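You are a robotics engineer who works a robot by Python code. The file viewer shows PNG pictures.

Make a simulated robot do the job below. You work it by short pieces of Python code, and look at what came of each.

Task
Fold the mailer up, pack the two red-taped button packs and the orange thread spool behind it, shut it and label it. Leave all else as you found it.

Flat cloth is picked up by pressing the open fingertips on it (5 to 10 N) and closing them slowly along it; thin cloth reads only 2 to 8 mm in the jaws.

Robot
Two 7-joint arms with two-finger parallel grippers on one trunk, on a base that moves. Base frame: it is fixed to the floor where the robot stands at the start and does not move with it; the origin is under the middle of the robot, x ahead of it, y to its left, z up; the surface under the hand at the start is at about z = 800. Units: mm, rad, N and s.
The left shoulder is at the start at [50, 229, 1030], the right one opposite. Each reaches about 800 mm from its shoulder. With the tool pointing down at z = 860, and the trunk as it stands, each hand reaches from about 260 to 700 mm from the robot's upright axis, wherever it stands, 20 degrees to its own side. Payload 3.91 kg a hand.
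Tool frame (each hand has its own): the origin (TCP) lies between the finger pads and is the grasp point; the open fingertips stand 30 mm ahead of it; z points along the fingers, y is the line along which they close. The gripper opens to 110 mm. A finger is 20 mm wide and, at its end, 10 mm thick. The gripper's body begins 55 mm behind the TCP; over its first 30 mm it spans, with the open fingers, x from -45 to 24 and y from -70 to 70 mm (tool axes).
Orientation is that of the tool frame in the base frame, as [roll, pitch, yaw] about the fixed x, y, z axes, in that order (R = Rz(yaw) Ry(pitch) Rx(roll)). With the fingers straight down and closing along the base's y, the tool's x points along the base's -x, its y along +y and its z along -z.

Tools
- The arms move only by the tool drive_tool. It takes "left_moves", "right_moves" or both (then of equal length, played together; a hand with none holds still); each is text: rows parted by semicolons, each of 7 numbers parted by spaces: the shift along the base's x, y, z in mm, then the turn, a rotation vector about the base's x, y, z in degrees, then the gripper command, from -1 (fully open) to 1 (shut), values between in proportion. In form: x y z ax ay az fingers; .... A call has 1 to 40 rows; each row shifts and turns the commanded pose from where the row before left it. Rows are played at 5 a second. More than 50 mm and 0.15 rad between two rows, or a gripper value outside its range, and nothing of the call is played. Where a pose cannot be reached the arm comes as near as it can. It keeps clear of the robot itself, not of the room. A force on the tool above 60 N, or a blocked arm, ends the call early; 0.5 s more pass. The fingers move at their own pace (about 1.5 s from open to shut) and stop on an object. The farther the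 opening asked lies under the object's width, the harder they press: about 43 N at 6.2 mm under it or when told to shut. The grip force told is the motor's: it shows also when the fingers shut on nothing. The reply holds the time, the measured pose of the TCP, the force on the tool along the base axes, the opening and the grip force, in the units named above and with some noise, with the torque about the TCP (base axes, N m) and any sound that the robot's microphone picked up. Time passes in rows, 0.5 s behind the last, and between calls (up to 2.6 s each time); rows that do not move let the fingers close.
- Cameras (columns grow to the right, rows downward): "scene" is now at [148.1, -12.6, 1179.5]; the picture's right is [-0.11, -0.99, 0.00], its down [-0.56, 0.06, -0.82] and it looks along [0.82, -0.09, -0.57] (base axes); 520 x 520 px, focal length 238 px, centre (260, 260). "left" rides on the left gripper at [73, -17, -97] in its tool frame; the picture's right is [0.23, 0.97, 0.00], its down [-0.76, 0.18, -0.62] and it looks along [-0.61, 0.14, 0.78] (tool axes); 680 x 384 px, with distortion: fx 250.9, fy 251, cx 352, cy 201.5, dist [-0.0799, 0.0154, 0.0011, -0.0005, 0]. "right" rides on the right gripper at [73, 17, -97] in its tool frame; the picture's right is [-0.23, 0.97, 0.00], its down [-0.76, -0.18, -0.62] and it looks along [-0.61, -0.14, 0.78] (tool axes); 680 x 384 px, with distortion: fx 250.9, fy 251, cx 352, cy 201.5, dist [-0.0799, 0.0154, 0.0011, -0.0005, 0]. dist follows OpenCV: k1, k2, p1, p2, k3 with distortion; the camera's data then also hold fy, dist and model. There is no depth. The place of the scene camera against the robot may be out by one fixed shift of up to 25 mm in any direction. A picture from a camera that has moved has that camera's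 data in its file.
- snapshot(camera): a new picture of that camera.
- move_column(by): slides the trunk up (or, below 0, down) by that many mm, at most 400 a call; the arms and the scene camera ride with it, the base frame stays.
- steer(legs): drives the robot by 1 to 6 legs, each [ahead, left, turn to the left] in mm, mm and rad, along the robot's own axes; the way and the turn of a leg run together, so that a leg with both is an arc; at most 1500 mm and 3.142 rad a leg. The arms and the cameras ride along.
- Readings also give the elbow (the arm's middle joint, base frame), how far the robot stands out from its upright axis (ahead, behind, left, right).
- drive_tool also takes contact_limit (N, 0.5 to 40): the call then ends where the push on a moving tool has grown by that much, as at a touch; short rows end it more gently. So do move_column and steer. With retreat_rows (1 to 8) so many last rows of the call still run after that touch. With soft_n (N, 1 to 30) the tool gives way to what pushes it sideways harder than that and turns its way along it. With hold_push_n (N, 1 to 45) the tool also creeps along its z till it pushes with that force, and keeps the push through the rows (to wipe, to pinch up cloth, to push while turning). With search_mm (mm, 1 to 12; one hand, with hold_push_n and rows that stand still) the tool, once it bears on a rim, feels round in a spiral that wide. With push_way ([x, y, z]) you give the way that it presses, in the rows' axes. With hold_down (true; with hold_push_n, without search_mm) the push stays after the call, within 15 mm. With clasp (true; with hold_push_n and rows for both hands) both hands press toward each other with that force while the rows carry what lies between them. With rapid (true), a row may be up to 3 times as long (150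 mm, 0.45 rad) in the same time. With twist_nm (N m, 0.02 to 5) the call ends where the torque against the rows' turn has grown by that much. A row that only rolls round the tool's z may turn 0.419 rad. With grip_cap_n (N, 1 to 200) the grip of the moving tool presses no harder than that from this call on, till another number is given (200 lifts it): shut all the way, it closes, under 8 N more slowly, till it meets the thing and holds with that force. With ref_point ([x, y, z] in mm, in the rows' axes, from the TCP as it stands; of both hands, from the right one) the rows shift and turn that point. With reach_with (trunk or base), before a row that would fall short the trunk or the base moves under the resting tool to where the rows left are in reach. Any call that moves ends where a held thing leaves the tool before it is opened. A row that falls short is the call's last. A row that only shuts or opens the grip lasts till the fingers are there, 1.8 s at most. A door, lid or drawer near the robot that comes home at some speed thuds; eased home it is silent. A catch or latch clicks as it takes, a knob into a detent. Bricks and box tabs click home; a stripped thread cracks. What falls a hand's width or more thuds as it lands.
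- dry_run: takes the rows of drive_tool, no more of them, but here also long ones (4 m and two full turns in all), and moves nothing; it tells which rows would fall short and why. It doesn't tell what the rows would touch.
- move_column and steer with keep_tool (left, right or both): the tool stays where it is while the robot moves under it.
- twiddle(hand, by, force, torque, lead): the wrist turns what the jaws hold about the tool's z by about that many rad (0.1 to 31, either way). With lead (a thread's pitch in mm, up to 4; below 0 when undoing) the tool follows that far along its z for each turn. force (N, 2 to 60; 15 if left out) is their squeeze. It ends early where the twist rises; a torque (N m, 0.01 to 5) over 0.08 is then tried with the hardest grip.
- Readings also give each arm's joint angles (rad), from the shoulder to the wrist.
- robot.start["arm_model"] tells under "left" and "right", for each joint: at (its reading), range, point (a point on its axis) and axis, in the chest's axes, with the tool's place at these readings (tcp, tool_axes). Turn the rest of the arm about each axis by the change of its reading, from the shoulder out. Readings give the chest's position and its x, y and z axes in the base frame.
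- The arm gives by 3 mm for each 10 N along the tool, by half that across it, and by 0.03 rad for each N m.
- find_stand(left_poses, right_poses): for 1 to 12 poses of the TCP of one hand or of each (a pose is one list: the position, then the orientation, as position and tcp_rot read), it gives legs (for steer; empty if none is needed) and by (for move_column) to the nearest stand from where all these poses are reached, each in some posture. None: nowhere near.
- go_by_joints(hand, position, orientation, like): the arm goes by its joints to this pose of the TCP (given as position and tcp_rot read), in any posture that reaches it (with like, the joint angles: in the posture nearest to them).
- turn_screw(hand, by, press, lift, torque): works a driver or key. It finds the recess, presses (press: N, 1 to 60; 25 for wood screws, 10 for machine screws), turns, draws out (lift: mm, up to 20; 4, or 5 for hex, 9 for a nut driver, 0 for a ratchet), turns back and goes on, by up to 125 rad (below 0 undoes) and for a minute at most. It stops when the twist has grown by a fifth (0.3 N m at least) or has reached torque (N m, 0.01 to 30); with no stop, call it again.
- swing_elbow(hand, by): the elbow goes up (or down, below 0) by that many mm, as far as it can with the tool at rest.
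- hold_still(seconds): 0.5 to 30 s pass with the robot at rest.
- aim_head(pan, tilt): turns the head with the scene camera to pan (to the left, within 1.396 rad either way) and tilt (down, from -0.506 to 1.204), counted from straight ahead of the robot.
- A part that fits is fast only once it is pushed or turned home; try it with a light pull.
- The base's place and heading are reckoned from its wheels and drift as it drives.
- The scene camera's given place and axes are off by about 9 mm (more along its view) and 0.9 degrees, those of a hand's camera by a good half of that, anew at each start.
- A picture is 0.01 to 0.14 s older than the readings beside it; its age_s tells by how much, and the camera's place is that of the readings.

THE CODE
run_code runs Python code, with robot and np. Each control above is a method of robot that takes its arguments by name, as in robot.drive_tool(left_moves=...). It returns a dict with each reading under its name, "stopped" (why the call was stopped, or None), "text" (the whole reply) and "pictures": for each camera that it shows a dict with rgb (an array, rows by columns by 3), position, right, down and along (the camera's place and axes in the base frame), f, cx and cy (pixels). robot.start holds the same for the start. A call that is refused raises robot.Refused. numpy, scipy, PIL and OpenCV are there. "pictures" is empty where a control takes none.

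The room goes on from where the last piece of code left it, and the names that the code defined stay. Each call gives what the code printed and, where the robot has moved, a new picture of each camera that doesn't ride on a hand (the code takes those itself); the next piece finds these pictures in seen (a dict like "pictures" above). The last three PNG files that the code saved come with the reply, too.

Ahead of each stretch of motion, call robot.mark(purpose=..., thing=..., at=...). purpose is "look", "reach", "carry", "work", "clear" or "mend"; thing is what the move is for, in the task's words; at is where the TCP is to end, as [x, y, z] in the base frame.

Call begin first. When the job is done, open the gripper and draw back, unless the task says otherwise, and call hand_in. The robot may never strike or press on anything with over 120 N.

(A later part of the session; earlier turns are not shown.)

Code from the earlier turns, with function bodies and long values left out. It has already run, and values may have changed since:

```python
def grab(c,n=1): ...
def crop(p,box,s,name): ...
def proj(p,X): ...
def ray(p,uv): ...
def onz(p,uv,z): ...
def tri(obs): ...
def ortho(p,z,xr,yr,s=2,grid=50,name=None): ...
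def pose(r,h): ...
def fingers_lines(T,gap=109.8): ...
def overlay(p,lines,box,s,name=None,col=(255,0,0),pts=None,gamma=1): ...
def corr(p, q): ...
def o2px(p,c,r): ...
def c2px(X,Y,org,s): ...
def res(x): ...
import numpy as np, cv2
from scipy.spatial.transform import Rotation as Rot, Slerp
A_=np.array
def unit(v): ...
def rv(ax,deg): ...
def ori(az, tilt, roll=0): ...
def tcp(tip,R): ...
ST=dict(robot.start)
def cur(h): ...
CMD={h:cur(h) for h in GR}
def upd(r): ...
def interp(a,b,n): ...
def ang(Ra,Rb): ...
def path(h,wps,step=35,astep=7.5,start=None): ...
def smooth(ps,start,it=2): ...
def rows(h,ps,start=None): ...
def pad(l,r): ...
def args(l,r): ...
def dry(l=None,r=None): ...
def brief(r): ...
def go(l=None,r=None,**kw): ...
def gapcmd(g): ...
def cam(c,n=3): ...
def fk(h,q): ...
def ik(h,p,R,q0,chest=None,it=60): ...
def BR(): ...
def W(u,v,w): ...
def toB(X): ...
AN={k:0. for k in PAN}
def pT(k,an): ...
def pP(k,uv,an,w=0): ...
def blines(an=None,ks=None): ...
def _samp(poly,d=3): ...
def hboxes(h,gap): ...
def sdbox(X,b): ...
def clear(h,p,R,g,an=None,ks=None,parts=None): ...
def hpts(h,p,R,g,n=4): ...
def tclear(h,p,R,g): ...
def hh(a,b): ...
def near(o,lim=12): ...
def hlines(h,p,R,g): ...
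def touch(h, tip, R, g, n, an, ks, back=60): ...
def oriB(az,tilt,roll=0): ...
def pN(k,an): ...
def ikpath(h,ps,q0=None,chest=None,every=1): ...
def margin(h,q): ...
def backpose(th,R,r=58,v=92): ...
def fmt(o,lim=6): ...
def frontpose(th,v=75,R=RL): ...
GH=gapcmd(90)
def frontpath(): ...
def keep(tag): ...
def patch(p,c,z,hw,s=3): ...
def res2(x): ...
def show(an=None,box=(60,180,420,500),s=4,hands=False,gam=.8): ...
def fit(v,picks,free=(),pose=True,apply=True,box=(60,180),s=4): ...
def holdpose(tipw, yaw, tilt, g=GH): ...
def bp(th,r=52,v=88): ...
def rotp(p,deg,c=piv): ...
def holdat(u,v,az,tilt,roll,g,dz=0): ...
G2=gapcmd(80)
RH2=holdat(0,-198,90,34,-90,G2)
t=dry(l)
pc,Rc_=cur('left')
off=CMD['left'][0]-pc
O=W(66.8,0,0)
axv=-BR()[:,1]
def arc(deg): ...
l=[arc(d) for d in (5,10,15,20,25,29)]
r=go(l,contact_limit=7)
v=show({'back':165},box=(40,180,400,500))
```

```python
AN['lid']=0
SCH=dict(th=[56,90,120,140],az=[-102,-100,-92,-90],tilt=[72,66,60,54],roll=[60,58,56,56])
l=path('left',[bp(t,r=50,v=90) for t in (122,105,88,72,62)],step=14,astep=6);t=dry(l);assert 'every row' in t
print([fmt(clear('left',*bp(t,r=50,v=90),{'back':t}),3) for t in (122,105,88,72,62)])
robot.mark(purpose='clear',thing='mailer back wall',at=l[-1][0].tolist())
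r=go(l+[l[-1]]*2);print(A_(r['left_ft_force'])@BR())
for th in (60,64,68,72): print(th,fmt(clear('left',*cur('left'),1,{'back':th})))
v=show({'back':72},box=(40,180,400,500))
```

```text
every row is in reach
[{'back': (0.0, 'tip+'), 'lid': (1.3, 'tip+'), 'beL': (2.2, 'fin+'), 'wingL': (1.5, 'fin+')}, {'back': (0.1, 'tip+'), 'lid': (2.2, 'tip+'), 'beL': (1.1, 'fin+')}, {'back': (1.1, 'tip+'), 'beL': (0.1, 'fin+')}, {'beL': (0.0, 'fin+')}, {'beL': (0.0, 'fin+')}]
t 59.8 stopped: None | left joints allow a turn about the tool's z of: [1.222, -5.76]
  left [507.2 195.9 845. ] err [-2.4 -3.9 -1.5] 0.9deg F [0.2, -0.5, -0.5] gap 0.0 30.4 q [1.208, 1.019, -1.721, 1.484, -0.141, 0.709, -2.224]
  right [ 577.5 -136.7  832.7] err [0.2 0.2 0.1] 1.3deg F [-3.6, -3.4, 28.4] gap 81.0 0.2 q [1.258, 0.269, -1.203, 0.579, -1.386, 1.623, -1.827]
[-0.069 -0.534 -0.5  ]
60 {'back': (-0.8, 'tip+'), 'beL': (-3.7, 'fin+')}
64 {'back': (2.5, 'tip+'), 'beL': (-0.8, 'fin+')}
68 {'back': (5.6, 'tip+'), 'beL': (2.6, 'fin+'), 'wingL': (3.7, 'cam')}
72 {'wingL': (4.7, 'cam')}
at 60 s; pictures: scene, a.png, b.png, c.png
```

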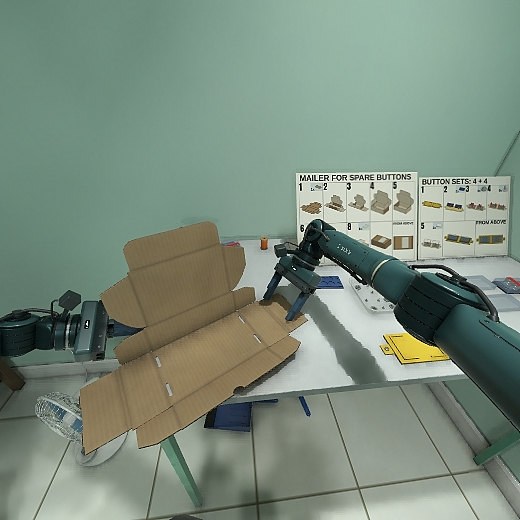

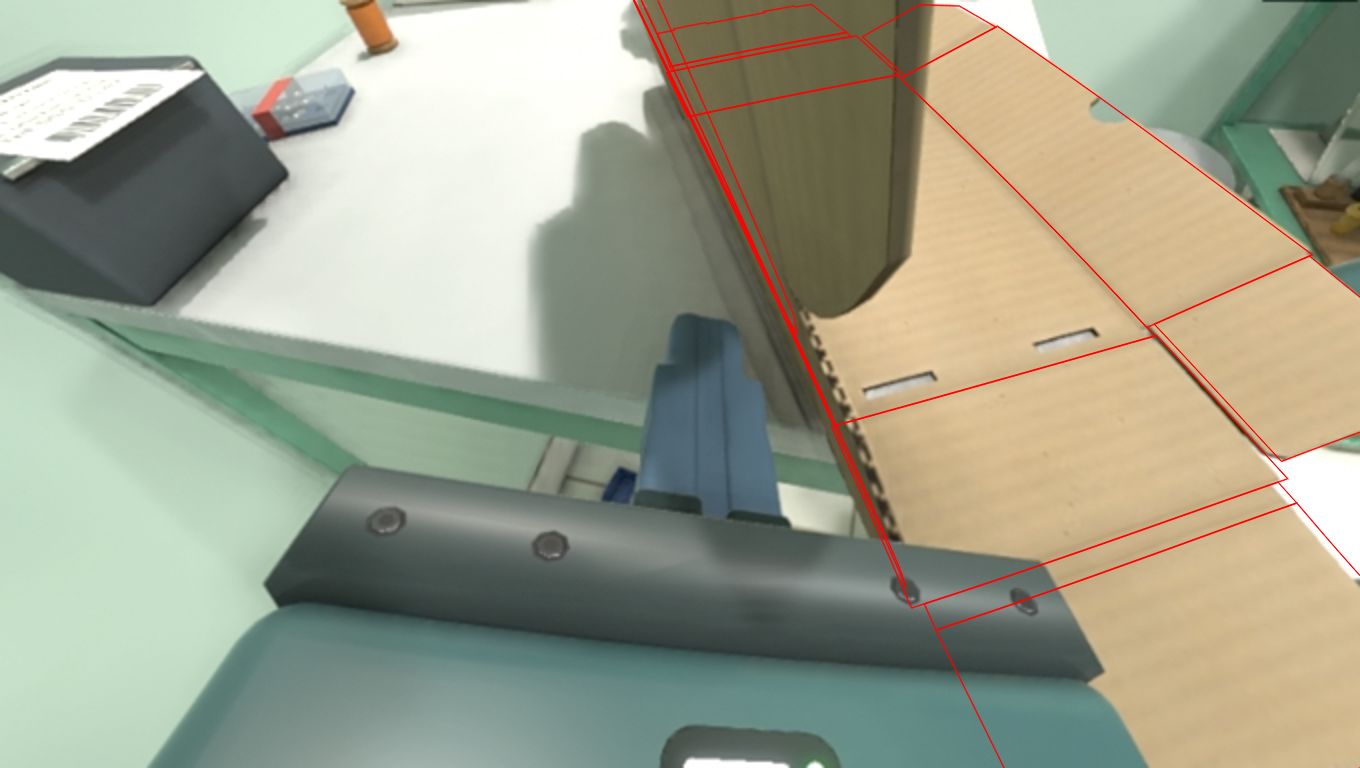

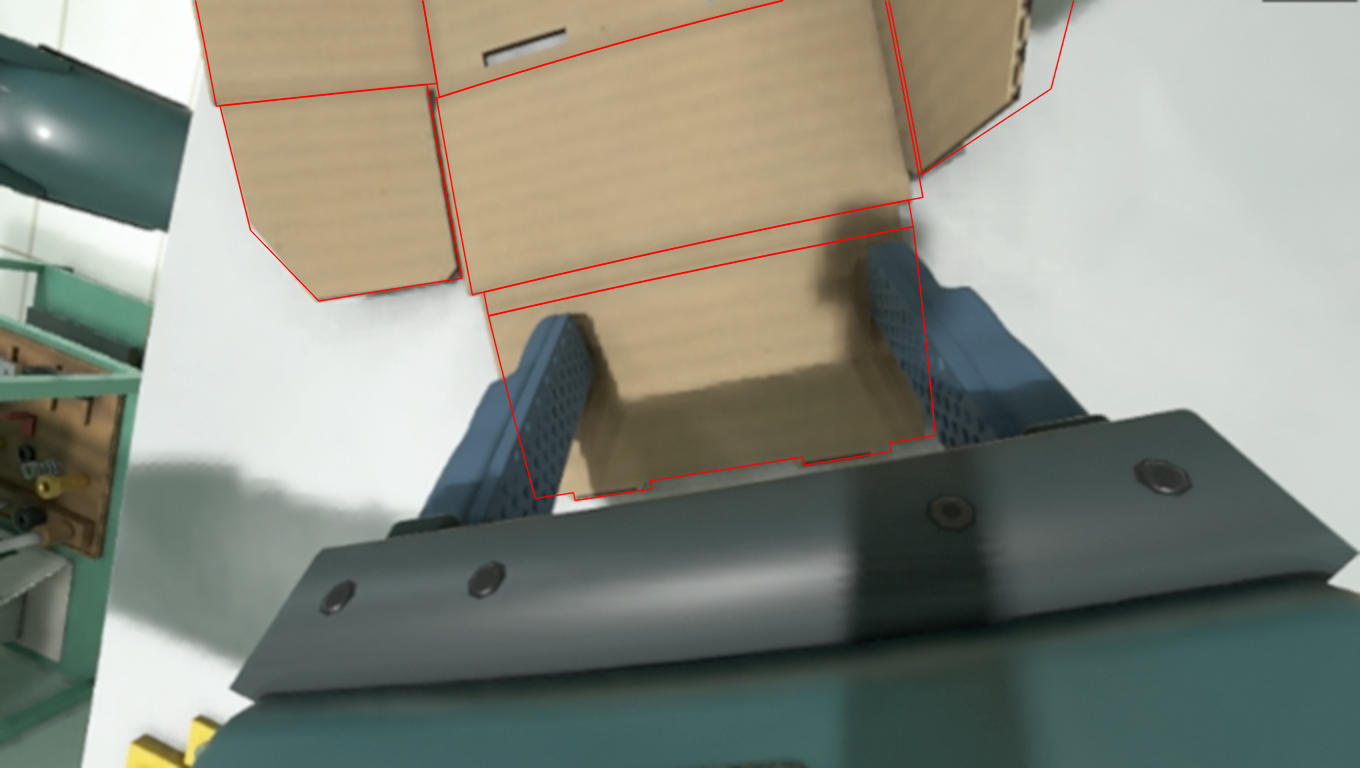

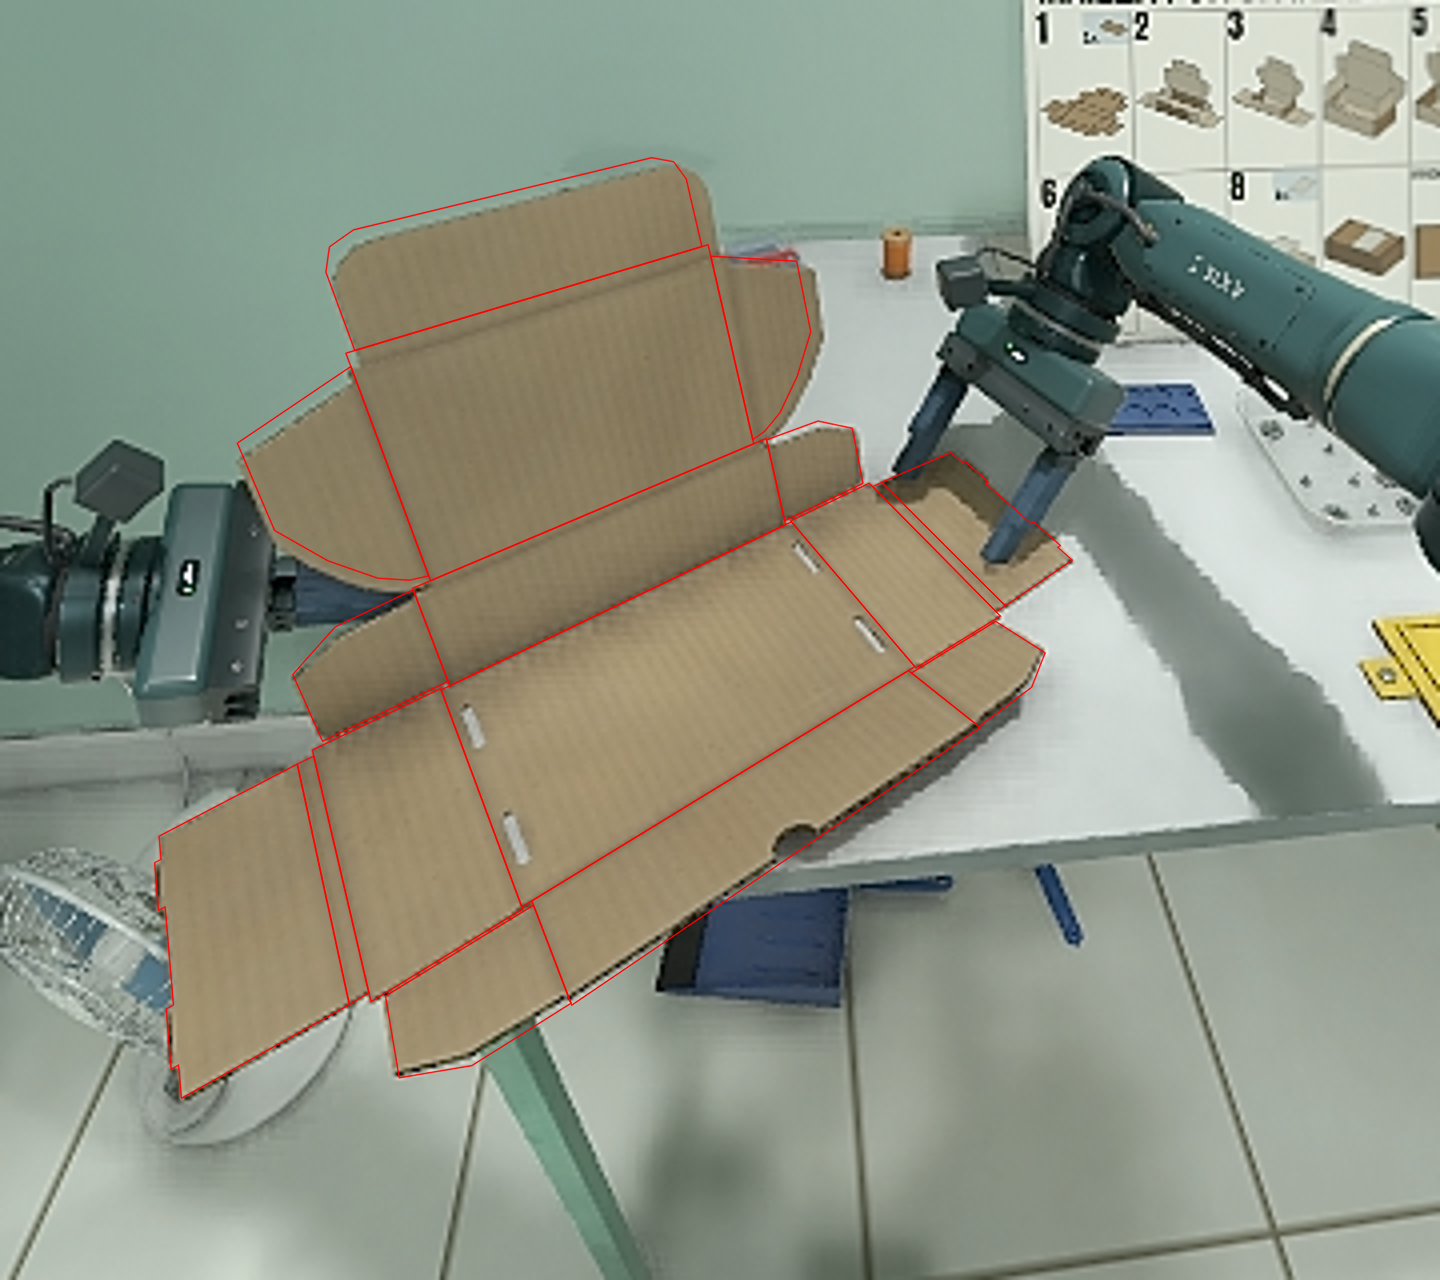

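```python
AN['back']=80
fit(v,[('S','base',(-35,101.3),(516,839)),('S','base',(35,101.3),(473,727)),('S','base',(-35,-101.3),(869,634)),('S','base',(35,-101.3),(805,557)),('S','wingL',(233,150.4),(240,461)),('S','wingR',(233,-150.4),(814,269)),('L','wingL',(186.5,150.4),(897,262)),('L','base',(35,101.3),(899,385)),('L','base',(-35,101.3),(1065,340)),('R','base',(-35,-101.3),(525,47)),('R','beR',(112,-167),(1015,97)),('R','feR',(-112,-167),(318,298)),('S','feL',(-112,167),(399,1075)),('S','front',(-118,0),(796,826))],free=['back','lid','front'],box=(40,180))
print(ST['chest position'],ST['robot x, y, heading'])
```

```text
fit [469.029  41.92   28.787  80.829  -5.367  17.894] res [-0.1 -2.6  0.2 -2.2  0.1 -0.4  0.5 -0.4  0.1 -3.4 -1.  -1.1  0.  -0.9  1.9 -1.6  2.3 -1.2  0.9 -4.2  0.1 -0.8 -0.6  1.  -1.3 -0.  -4.1  3.4]
[-2.4, -0.2, 1111.7] [-0.1, -2.1, 0.005]
at 60 s; pictures: none, as the robot has not moved
```

```python
AN.update(back=80,lid=-3,front=20)
def earpose(h,k,phi,R,r=46,hgt=24,an0=None,g=1,back=40):
    an={**(an0 or {}),k:phi};s=1 if k[-1]=='L' else -1;f=1 if k[0]=='b' else -1
    tip=pP(k,[(f*(67+hgt),s*(105.3+r))],{**AN,**an})[0]
    return touch(h,tip,R,g,pN(k,an),an,[k],back=back),R,g
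ES=dict(ph=[0,45,90,140],az=[-108,-102,-92,-80],tilt=[68,64,60,58],roll=[62,70,80,85],r=[44,46,47,48])
def e1(ph):
    R=oriB(*[np.interp(ph,ES['ph'],ES[k]) for k in('az','tilt','roll')]);return earpose('left','beL',ph,R,r=np.interp(ph,ES['ph'],ES['r']),hgt=25)
PH=(0,15,30,45,60,75,90,105,118,130)
E=[e1(p) for p in PH]
for ph,p in zip(PH,E): print(ph,np.round(toB(p[0]+30*p[1][:,2])),fmt(clear('left',*p,{'beL':ph}),12),tclear('left',*p))
CMD['left']=cur('left')
l=path('left',[(E[0][0]+BR()@[9,0,0],E[0][1],1,22)]+E[1:],step=14,astep=6);print([fmt(clear('left',*p),6) for p in l[:4]]);dry(l)
```

```text
0 [ 86. 149.  22.] {'beL': (0.1, 'tip+')} 48.1
15 [ 73. 152.  24.] {'beL': (0.1, 'tip+')} 45.6
30 [ 60. 151.  27.] {'beL': (-0.0, 'tip+')} 39.8
45 [ 47. 146.  29.] {'beL': (0.0, 'tip+')} 32.1
60 [ 36. 137.  31.] {'beL': (0.0, 'tip+')} 25.1
75 [ 29. 124.  32.] {'beL': (0.1, 'tip+')} 23.9
90 [ 25. 113.  33.] {'beL': (0.1, 'tip-')} 24.7
105 [ 24. 101.  33.] {'beL': (-0.0, 'tip-')} 24.7
118 [26. 91. 33.] {'beL': (0.0, 'tip-'), 'wingL': (9.3, 'body')} 24.2
130 [29. 81. 32.] {'beL': (0.0, 'tip-'), 'wingL': (6.7, 'body')} 23.4
[{}, {}, {}, {'beL': (-0.9, 'tip+')}]
every row is in reach
at 60 s; pictures: scene
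```

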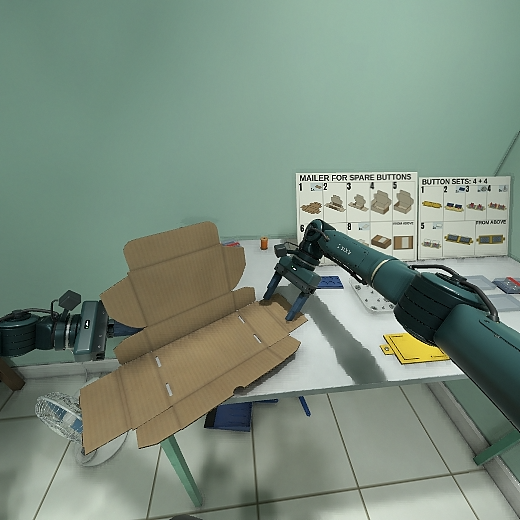

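```python
ES=dict(ph=[0,45,90,140],az=[-108,-102,-90,-74],tilt=[68,66,64,64],roll=[62,70,82,95],r=[44,46,47,48])
E=[e1(p) for p in PH]
print(fmt(clear('left',*E[-1],{'beL':130}),16))
l=path('left',[(E[0][0]+BR()@[9,0,0],E[0][1],1,22)]+E[1:],step=14,astep=6);t=dry(l);assert 'every row' in t
robot.mark(purpose='work',thing='mailer rear left ear',at=l[-1][0].tolist())
r=go(l+[l[-1]]*2);print(A_(r['left_ft_force'])@BR())
v=show({'beL':130},box=(40,180,400,500))
```

```text
{'beL': (0.1, 'tip-')}
every row is in reach
t 63.8 stopped: None | left joints allow a turn about the tool's z of: [2.094, -6.283]
  left [441.2 146.5 848.6] err [ 2.7 -0.7  1.9] 0.3deg F [0.6, 1.4, 0.2] gap 0.0 30.3 q [1.265, 1.147, -1.885, 2.107, -0.251, -0.209, -1.84]
  right [ 577.5 -136.7  832.7] err [0.2 0.2 0.1] 1.2deg F [-3.8, -3.7, 28.0] gap 81.0 0.7 q [1.258, 0.269, -1.203, 0.583, -1.386, 1.621, -1.824]
[1.2   0.938 0.2  ]
at 64 s; pictures: scene, a.png, b.png, c.png
```

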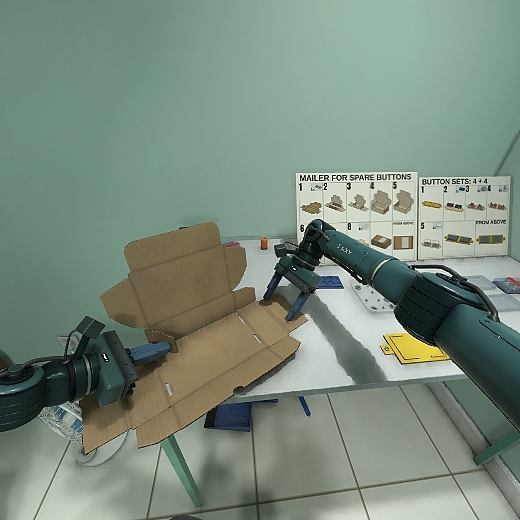

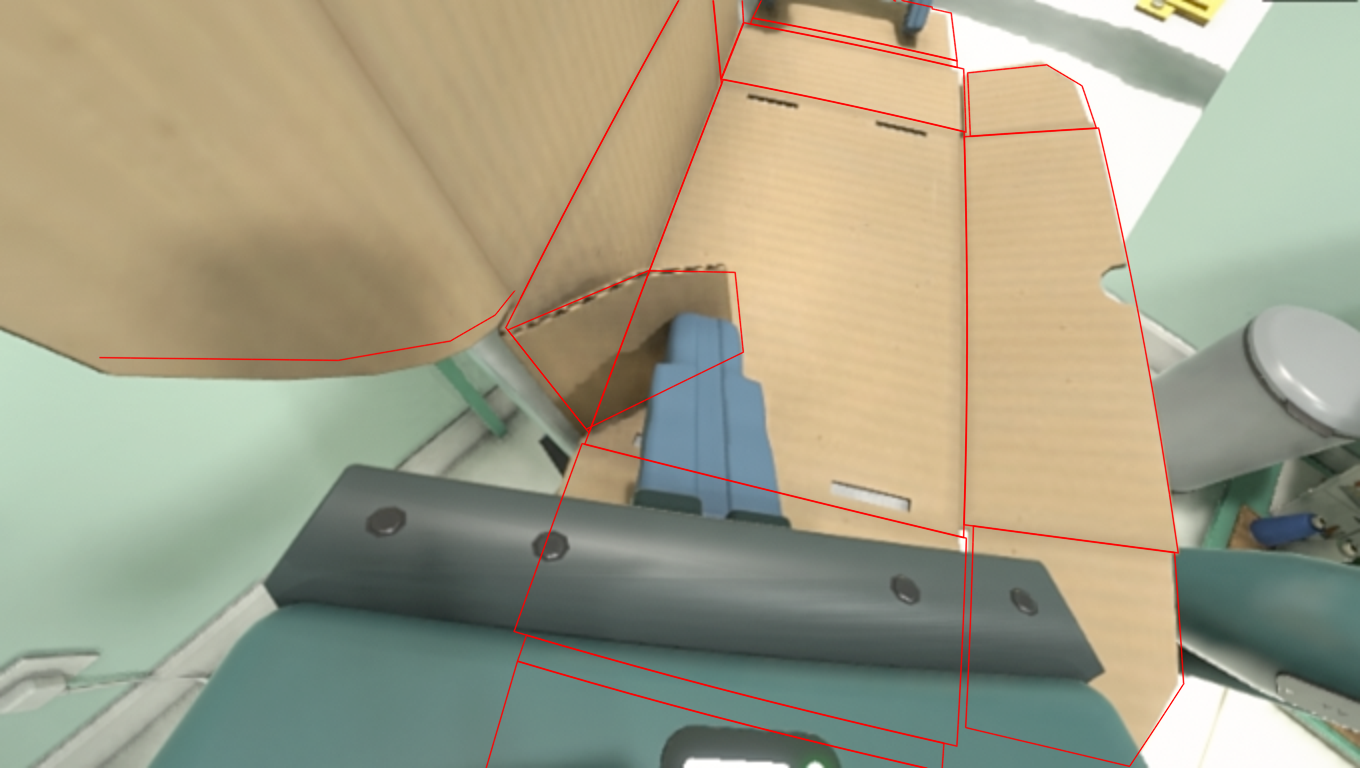

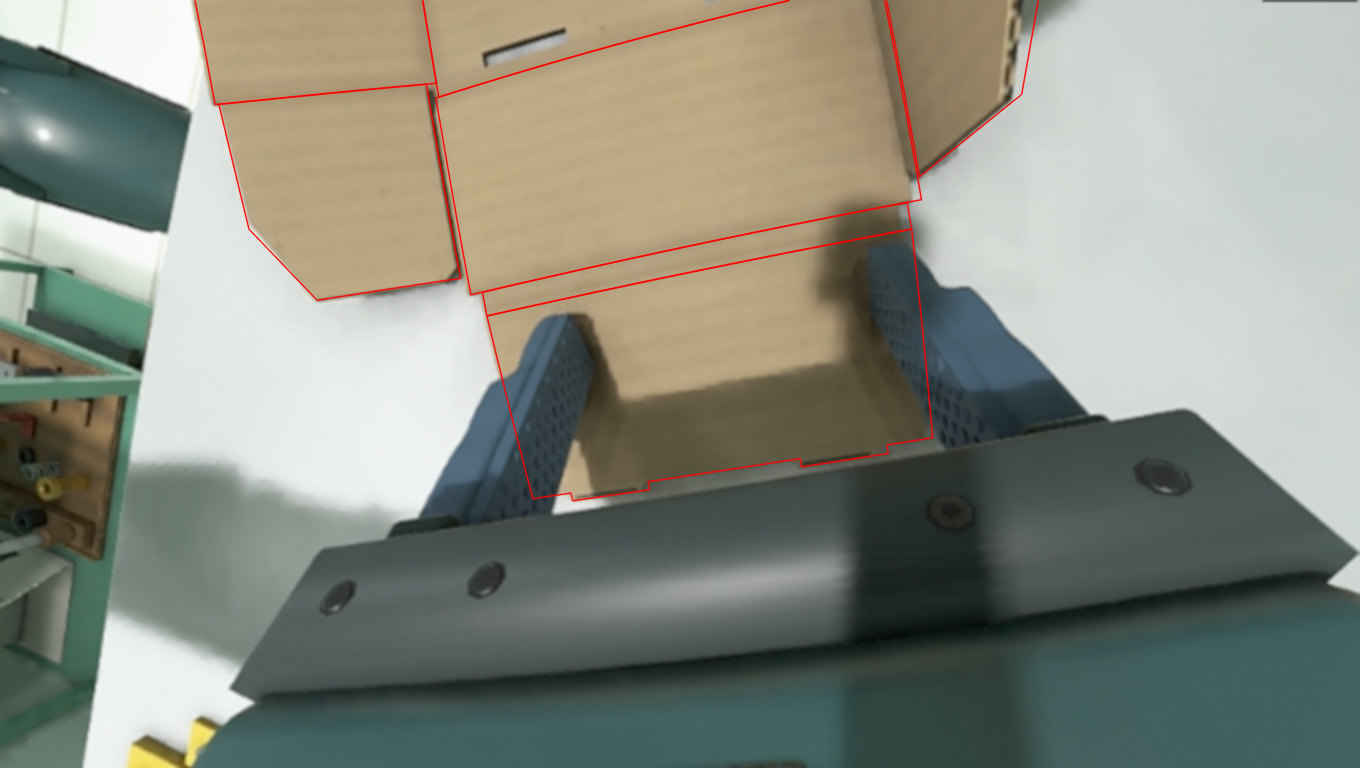

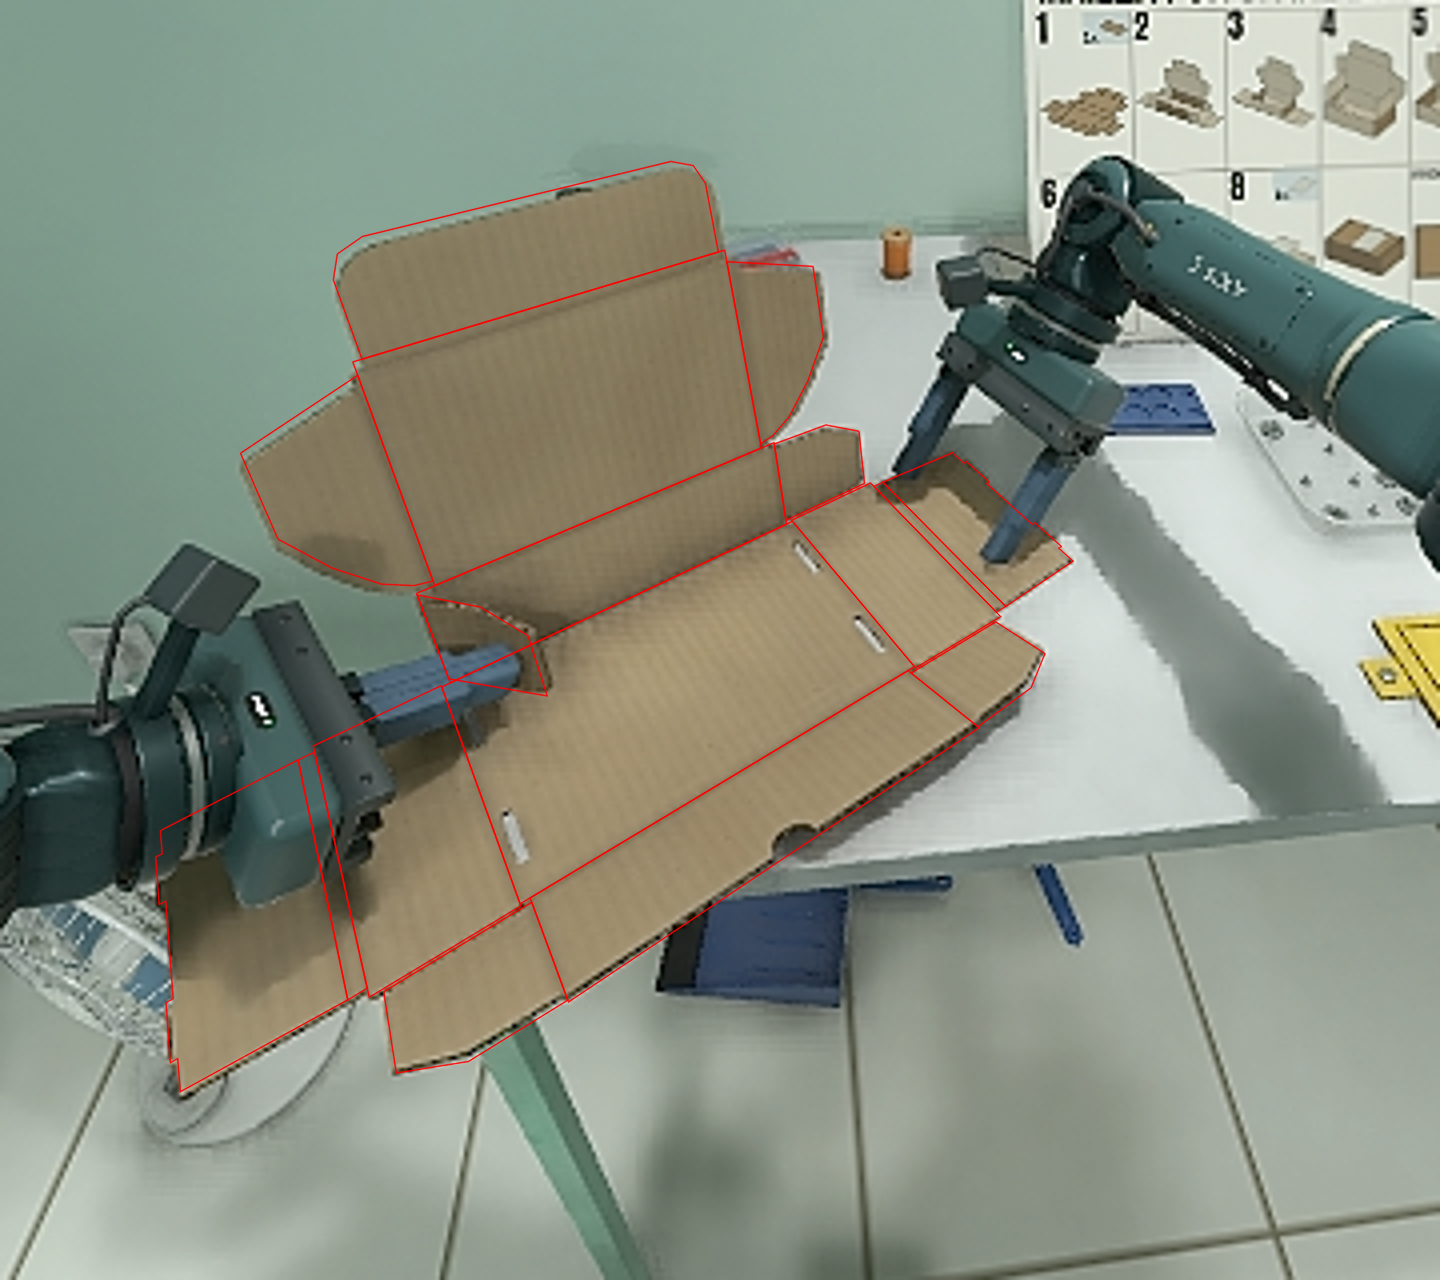

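```python
ES=dict(ph=[0,45,90,140,160],az=[-108,-102,-90,-74,-70],tilt=[68,66,64,64,64],roll=[62,70,82,95,98],r=[44,46,47,48,48])
l=path('left',[e1(139),e1(148)],step=8);print(fmt(clear('left',*l[-1],{'beL':148}),16))
robot.mark(purpose='work',thing='mailer rear left ear',at=l[-1][0].tolist())
r=go(l+[l[-1]]*2);print(A_(r['left_ft_force'])@BR())
v=show({'beL':148},box=(40,180,400,500))
```

```text
{'beL': (0.1, 'tip-'), 'sideL': (15.3, 'body'), 'wingL': (10.2, 'body')}
t 64.7 stopped: None | left joints allow a turn about the tool's z of: [1.92, -6.283]
  left [452.5 140.1 845.8] err [2.2 0.3 0.6] 0.3deg F [-1.1, 0.1, 1.0] gap 0.0 30.1 q [1.244, 1.096, -1.869, 2.105, -0.243, -0.337, -1.822]
  right [ 577.6 -136.7  832.7] err [0.3 0.2 0.1] 1.2deg F [-3.0, -2.3, 27.7] gap 81.0 0.2 q [1.258, 0.269, -1.203, 0.583, -1.386, 1.621, -1.824]
[-0.916  0.617  1.   ]
at 65 s; pictures: scene, a.png, b.png, c.png
```

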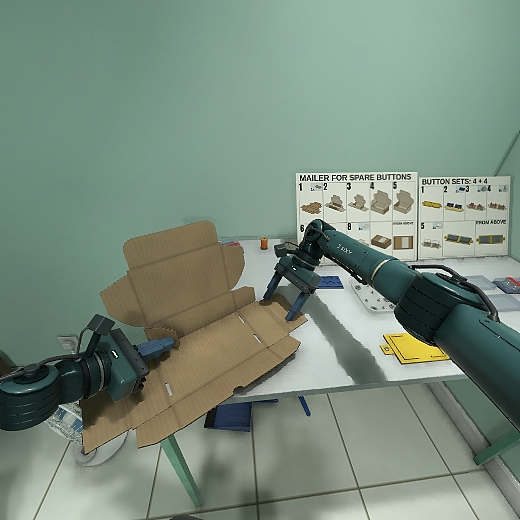

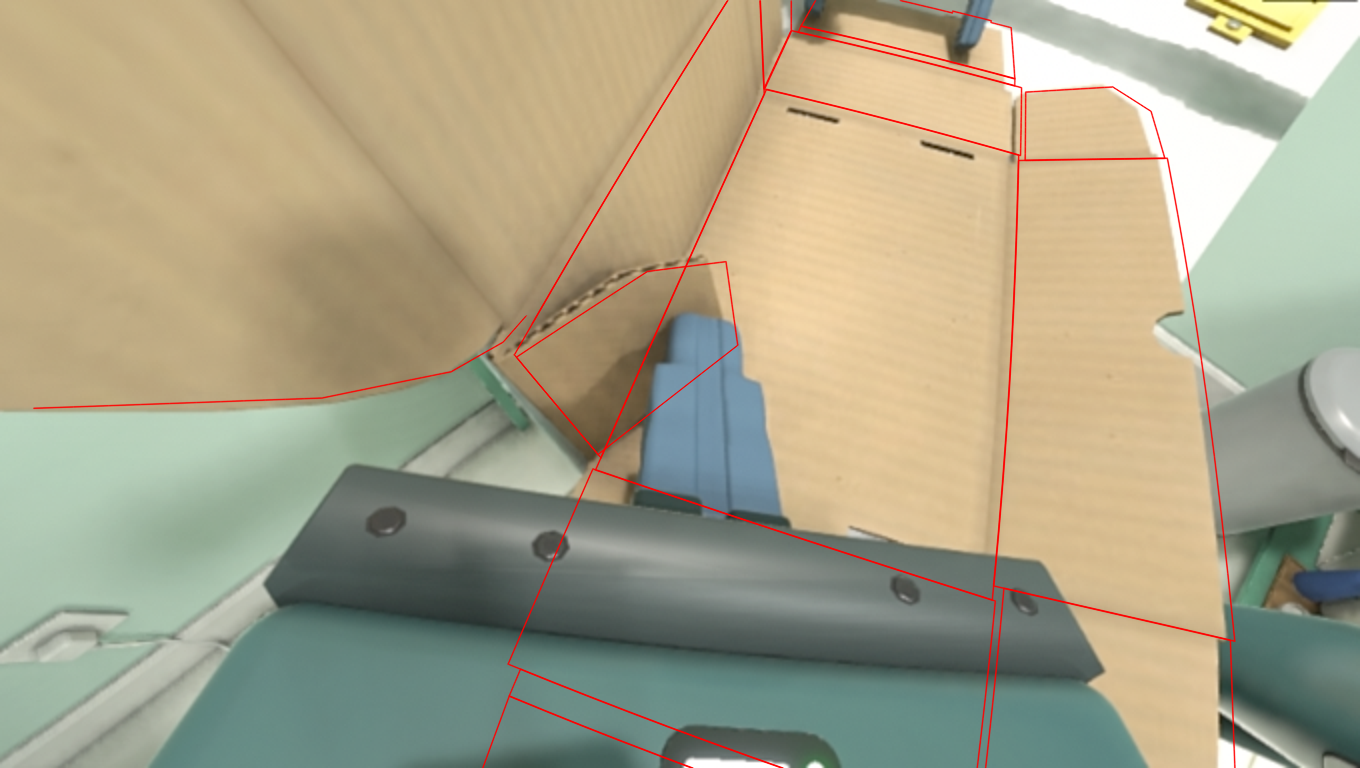

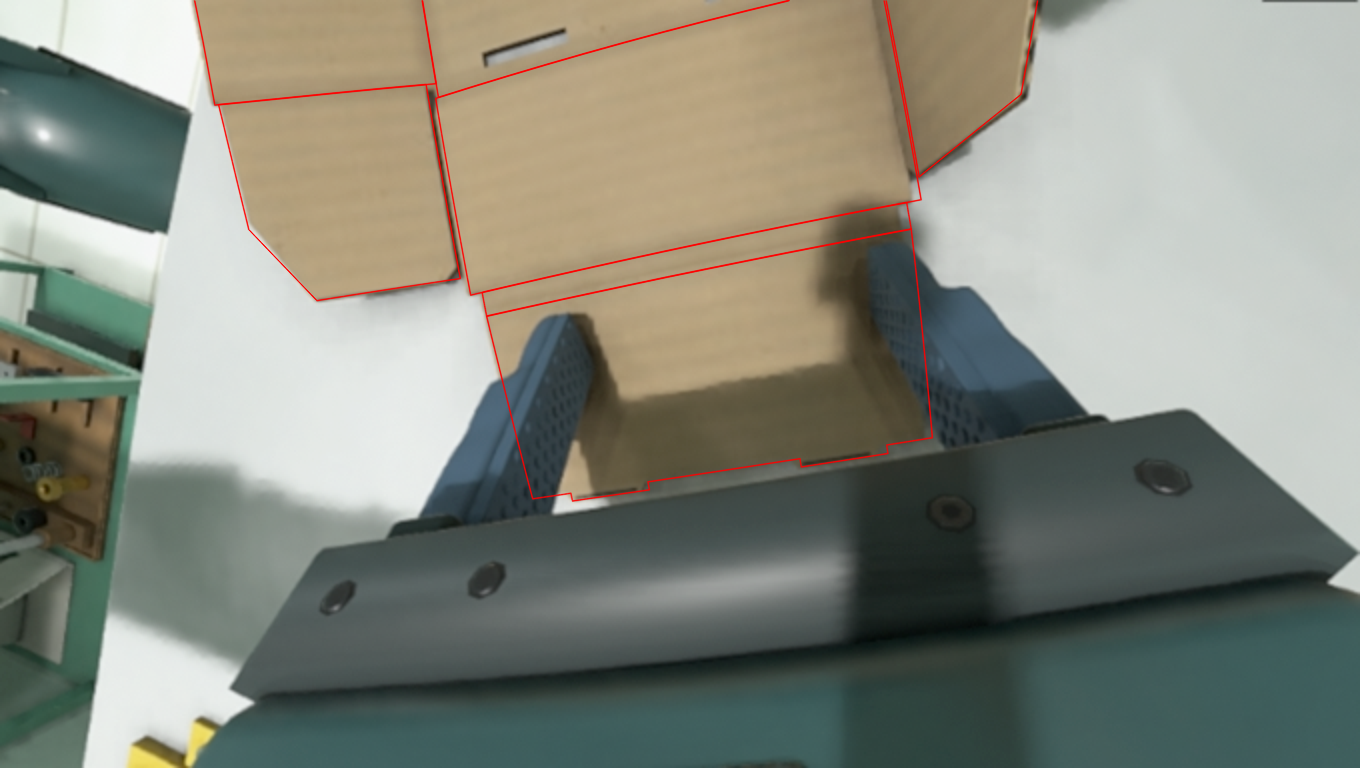

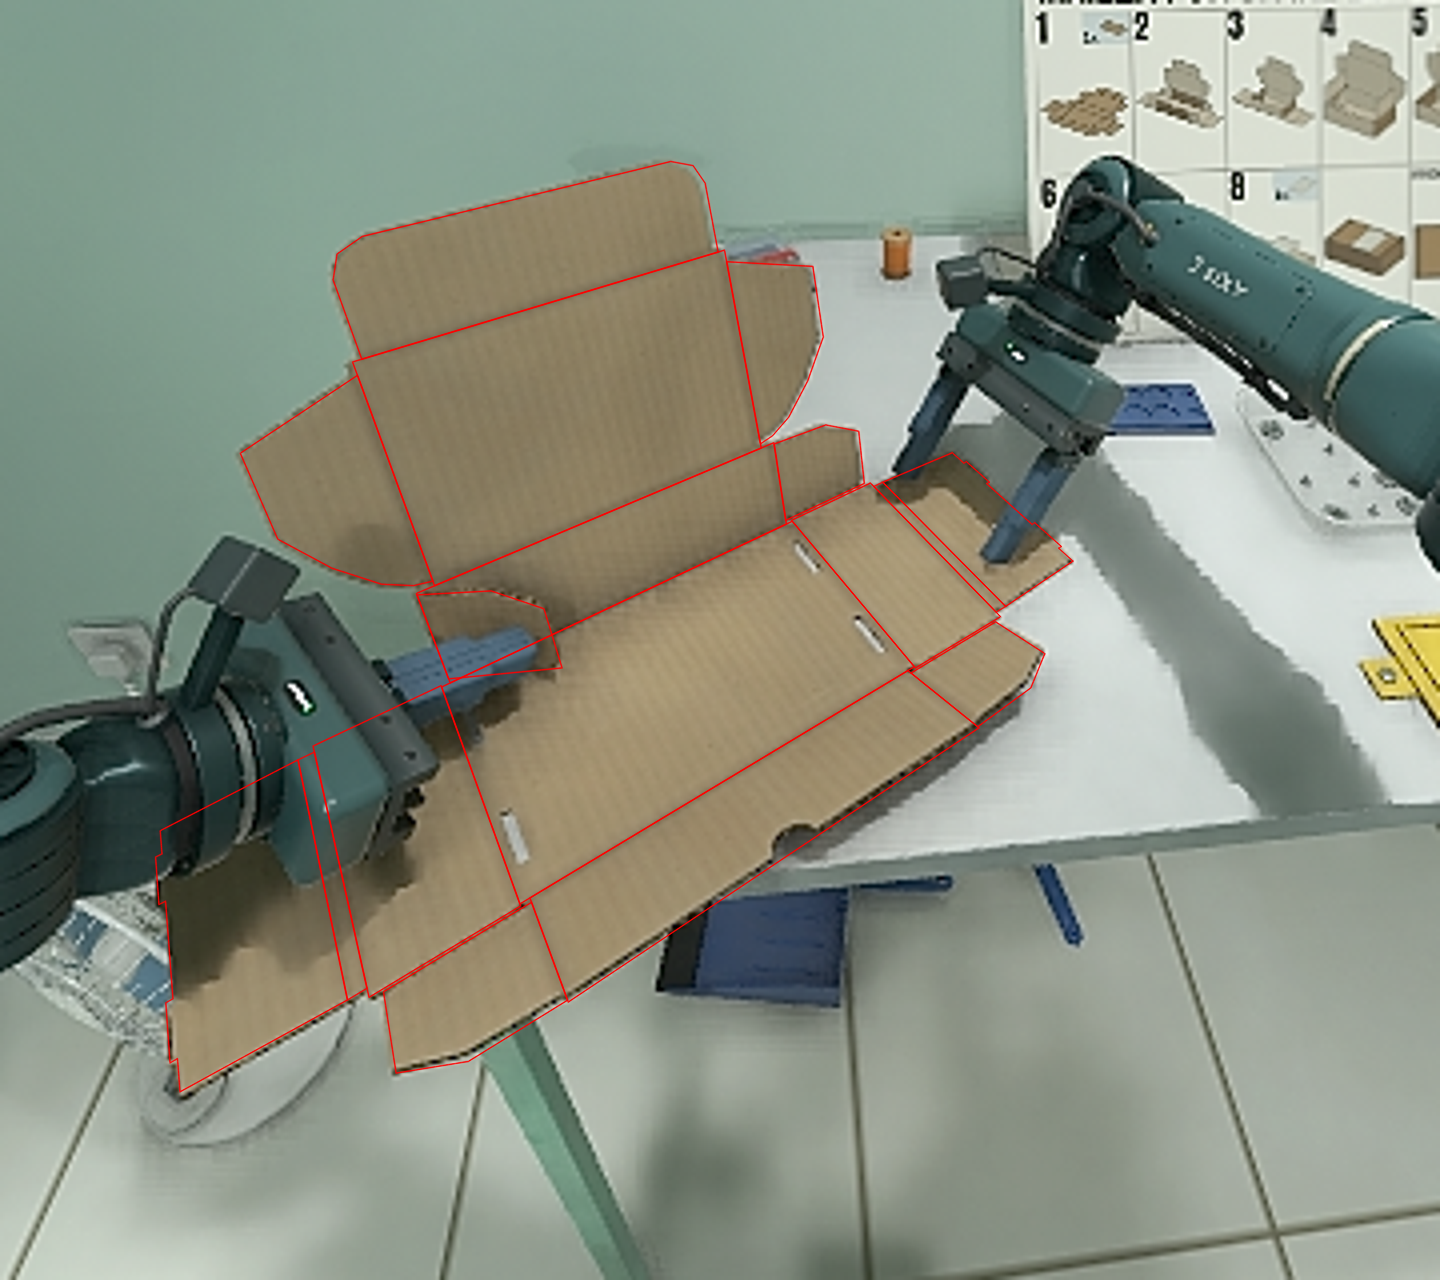

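```python
l=path('left',[e1(158)],step=8);print(fmt(clear('left',*l[-1],{'beL':158}),16))
r=go(l);r=upd(robot.hold_still(seconds=5))
FS=dict(th=[20,50,90,120,145],az=[-70,-70,-74,-82,-86],tilt=[86,80,70,62,54],roll=[110,110,110,105,100])
def fp(th,r=51,v=86):
    R=oriB(*[np.interp(th,FS['th'],FS[k]) for k in('az','tilt','roll')]);an={'front':th}
    tip=pP('front',[(-67-r,v)],{**AN,**an})[0]
    return touch('left',tip,R,1,pN('front',an),an,['front','feL'],back=40),R,1
AN['beL']=95
RH3=holdat(10,-40,0,0,0,GH)
q=ST['left_joint angles']
for th in (20,35,50,70,90,110,125,138):
    p=fp(th);q,e,a,el=ik('left',p[0],p[1],q);print(th,np.round(toB(p[0]+30*p[1][:,2])),fmt(clear('left',*p,{'front':th}),12),tclear('left',*p),hh(p,RH3),q,round(e))
f0=fp(20);Lw=(f0[0]-92*f0[1][:,2]+BR()@[-5,0,-7],f0[1],1)
Rm=oriB(-76,68,102)
l=path('left',[(e1(130)[0]+BR()@[-4,6,0],e1(130)[1],1,14),(tcp(W(5,135,42),Rm),Rm,1,20),(tcp(W(-95,195,40),Rm),Rm),(tcp(W(-150,185,22),oriB(-70,80,108)),oriB(-70,80,108)),Lw],step=30,astep=7);l=smooth(l,CMD['left'][0],1)
print([min((float(x[0]),k) for k,x in clear('left',*p).items()) for p in l])
CMD['right']=(cur('right')[0]+[0,0,-13],RH2[1]);s=Slerp([0,1],Rot.from_matrix([RH2[1],RH3[1]]))
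def Rt(u,v,w,f): R=s(f).as_matrix();return (tcp(W(u,v,w),R),R)
rr=[(*CMD['right'],G2)]*3+path('right',[(cur('right')[0]+[0,0,8],None,G2,11),Rt(-4,-170,32,.4),(*Rt(0,-105,32,.85),GH),(RH3[0]+[0,0,8],RH3[1],GH)],step=25,astep=7.5)
rr=rr[:5]+smooth(rr[5:],rr[4][0],1)
print([min((float(x[0]),k) for k,x in clear('right',*p).items()) for p in rr]);print(len(l),len(rr));dry(l,rr)
dry(l+path('left',[fp(t) for t in (22,35,50,70,90,110,125,138)],start=l[-1],step=30))
```

```text
{'back': (13.8, 'tip-'), 'beL': (0.0, 'tip-'), 'sideL': (13.8, 'body'), 'wingL': (5.6, 'body')}
t 66.2 stopped: None | left joints allow a turn about the tool's z of: [1.92, -6.283]
  left [460.5 139.4 843.8] err [ 2.8  1.6 -0.2] 0.3deg F [-0.5, 0.4, 0.7] gap 0.0 30.5 q [1.236, 1.07, -1.861, 2.089, -0.243, -0.377, -1.813]
  right [ 577.6 -136.7  832.7] err [0.3 0.2 0.1] 1.1deg F [-3.9, -3.0, 28.5] gap 81.0 0.1 q [1.258, 0.271, -1.203, 0.583, -1.384, 1.621, -1.822]
20 [-120.   86.    3.] {'front': (1.3, 'tip-'), 'feL': (0.1, 'fin-')} 33.3 129.9 [ 0.317  0.992 -1.522  2.2   -1.47  -0.726 -1.148] 0
35 [-118.   86.   16.] {'front': (1.7, 'tip-'), 'feL': (0.1, 'fin-')} 33.2 121.2 [ 0.336  1.024 -1.503  2.28  -1.303 -0.697 -1.285] 0
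50 [-112.   86.   29.] {'front': (1.2, 'tip-'), 'feL': (0.1, 'fin-')} 34.2 110.7 [ 0.38   1.057 -1.489  2.352 -1.114 -0.68  -1.418] 0
70 [-98.  86.  43.] {'front': (0.0, 'tip-'), 'feL': (0.1, 'fin-')} 38.0 98.5 [ 0.5    1.12  -1.478  2.422 -0.807 -0.617 -1.553] 0
90 [-79.  86.  51.] {'front': (-0.0, 'tip-'), 'feL': (1.6, 'fin-')} 42.7 86.4 [ 0.664  1.17  -1.498  2.441 -0.484 -0.555 -1.681] 0
110 [-61.  86.  52.] {'front': (0.1, 'tip-'), 'feL': (2.3, 'fin-')} 43.9 74.6 [ 0.911  1.212 -1.598  2.398 -0.097 -0.415 -1.881] 0
125 [-49.  86.  50.] {'front': (0.0, 'tip-'), 'feL': (4.1, 'fin-')} 41.6 69.8 [ 1.147  1.209 -1.757  2.35   0.216 -0.351 -2.087] 0
138 [-38.  86.  45.] {'front': (0.0, 'tip-'), 'feL': (5.8, 'tip-')} 36.8 66.4 [ 1.356  1.177 -1.921  2.305  0.462 -0.331 -2.262] 0
[(-9.1, 'beL'), (-5.7, 'beL'), (-6.3, 'beL'), (-3.3, 'beL'), (13.3, 'beL'), (28.5, 'inL'), (29.5, 'inL'), (29.9, 'sideL'), (27.0, 'feL'), (27.3, 'feL'), (27.9, 'feL'), (28.4, 'feL'), (33.0, 'feL'), (35.6, 'feL')]
[(-5.4, 'inR'), (-5.4, 'inR'), (-5.4, 'inR'), (-2.3, 'inR'), (7.3, 'inR'), (9.0, 'inR'), (10.9, 'inR'), (13.1, 'inR'), (15.5, 'inR'), (18.1, 'inR'), (20.3, 'inR'), (19.9, 'wingR'), (5.9, 'wingR'), (8.3, 'wingR'), (12.7, 'wingR'), (18.2, 'lid'), (23.7, 'lid'), (20.1, 'sideR'), (14.0, 'sideR'), (8.0, 'base')]
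14 20
every row is in reach
every row is in reach
at 71 s; pictures: scene
```

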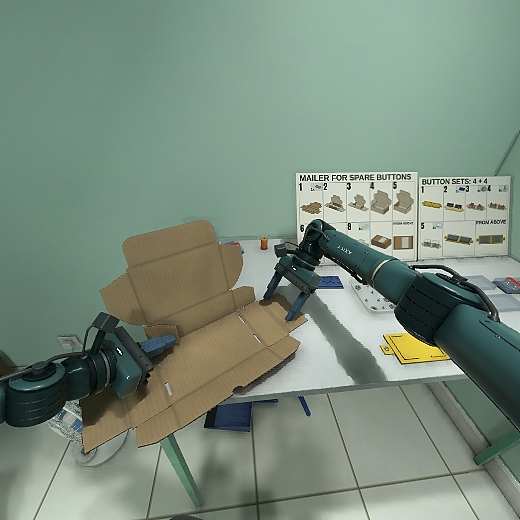

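```python
FS=dict(th=[20,50,90,120,145],az=[-66,-66,-72,-82,-86],tilt=[90,83,70,62,54],roll=[114,114,110,105,100])
f0=fp(20);Lw=(f0[0]-92*f0[1][:,2]+BR()@[-5,0,-7],f0[1],1)
l=path('left',[(e1(130)[0]+BR()@[-4,6,0],e1(130)[1],1,14),(tcp(W(5,135,42),Rm),Rm,1,20),(tcp(W(-95,195,40),Rm),Rm),(tcp(W(-158,185,24),oriB(-68,83,112)),oriB(-68,83,112)),Lw],step=22,astep=7);l=smooth(l,CMD['left'][0],1)
rr=[(*CMD['right'],G2)]*3+path('right',[(cur('right')[0]+[0,0,9],None,G2,11),Rt(-12,-170,32,.4),(*Rt(-9,-105,32,.85),GH),(RH3[0]+[0,0,8],RH3[1],GH)],step=25,astep=7.5)
rr=rr[:5]+smooth(rr[5:],rr[4][0],1)
print([min(float(x[0]) for k,x in clear('left',*p).items()) for p in l],[min(float(x[0]) for k,x in clear('right',*p).items()) for p in rr])
t=dry(l,rr);assert 'every row' in t
robot.mark(purpose='reach',thing='mailer front wall',at=Lw[0].tolist())
r=go(l,rr)
CMD['right']=cur('right')
r=go(r=[(RH3[0]+[0,0,2],RH3[1],GH)]*6,hold_push_n=32,push_way=[0,0,-1],hold_down=True);print(ST['right_ft_torque'])
v=show(box=(40,180,400,500))
```

```text
[-9.1, -5.7, -6.3, -3.3, 13.3, 28.4, 29.4, 30.3, 29.9, 27.6, 27.5, 28.6, 28.7, 28.9, 33.9, 40.5, 41.5, 41.2] [-5.4, -5.4, -5.4, -1.9, 8.3, 9.8, 11.6, 13.6, 15.8, 18.3, 20.3, 21.0, 13.9, 16.4, 21.1, 24.6, 24.4, 20.1, 14.0, 8.0]
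every row is in reach
t 76.3 stopped: None | left joints allow a turn about the tool's z of: [0.175, -0.175] / right joints allow a turn about the tool's z of: [5.934, -0.349]
  left [224.1 130.4 798. ] err [ 2.8 -0.7 -1.3] 0.6deg F [0.1, 0.7, 0.4] gap 0.0 30.0 q [0.0, 1.122, -1.485, 2.189, -1.89, -0.941, -0.927]
  right [499.2  10.7 836.2] err [ 2.1 -1.  -4.8] 0.2deg F [0.3, -0.2, -0.6] gap 89.7 0.1 q [1.337, 0.138, -1.497, 1.269, -1.805, 1.539, -2.519]
t 77.7 stopped: None | right joints allow a turn about the tool's z of: [5.934, -0.349]
  left [222.4 131.1 798. ] err [ 1.1 -0.  -1.3] 0.5deg F [-0.1, -0.5, 0.2] gap 0.0 30.2 q [0.0, 1.121, -1.485, 2.185, -1.892, -0.941, -0.925]
  right [497.2  10.6 832.8] err [ 0.1 -1.1 -2.2] 0.3deg F [-4.9, -5.8, 32.8] gap 89.6 0.1 q [1.326, 0.136, -1.504, 1.262, -1.813, 1.525, -2.52]
[-0.15, 0.27, 0.0]
code4:29: RuntimeWarning: invalid value encountered in cast
  cv2.polylines(im,[np.round(u*16).astype(np.int32)],False,col,1,cv2.LINE_AA,4)
at 78 s; pictures: scene, a.png, b.png, c.png
```

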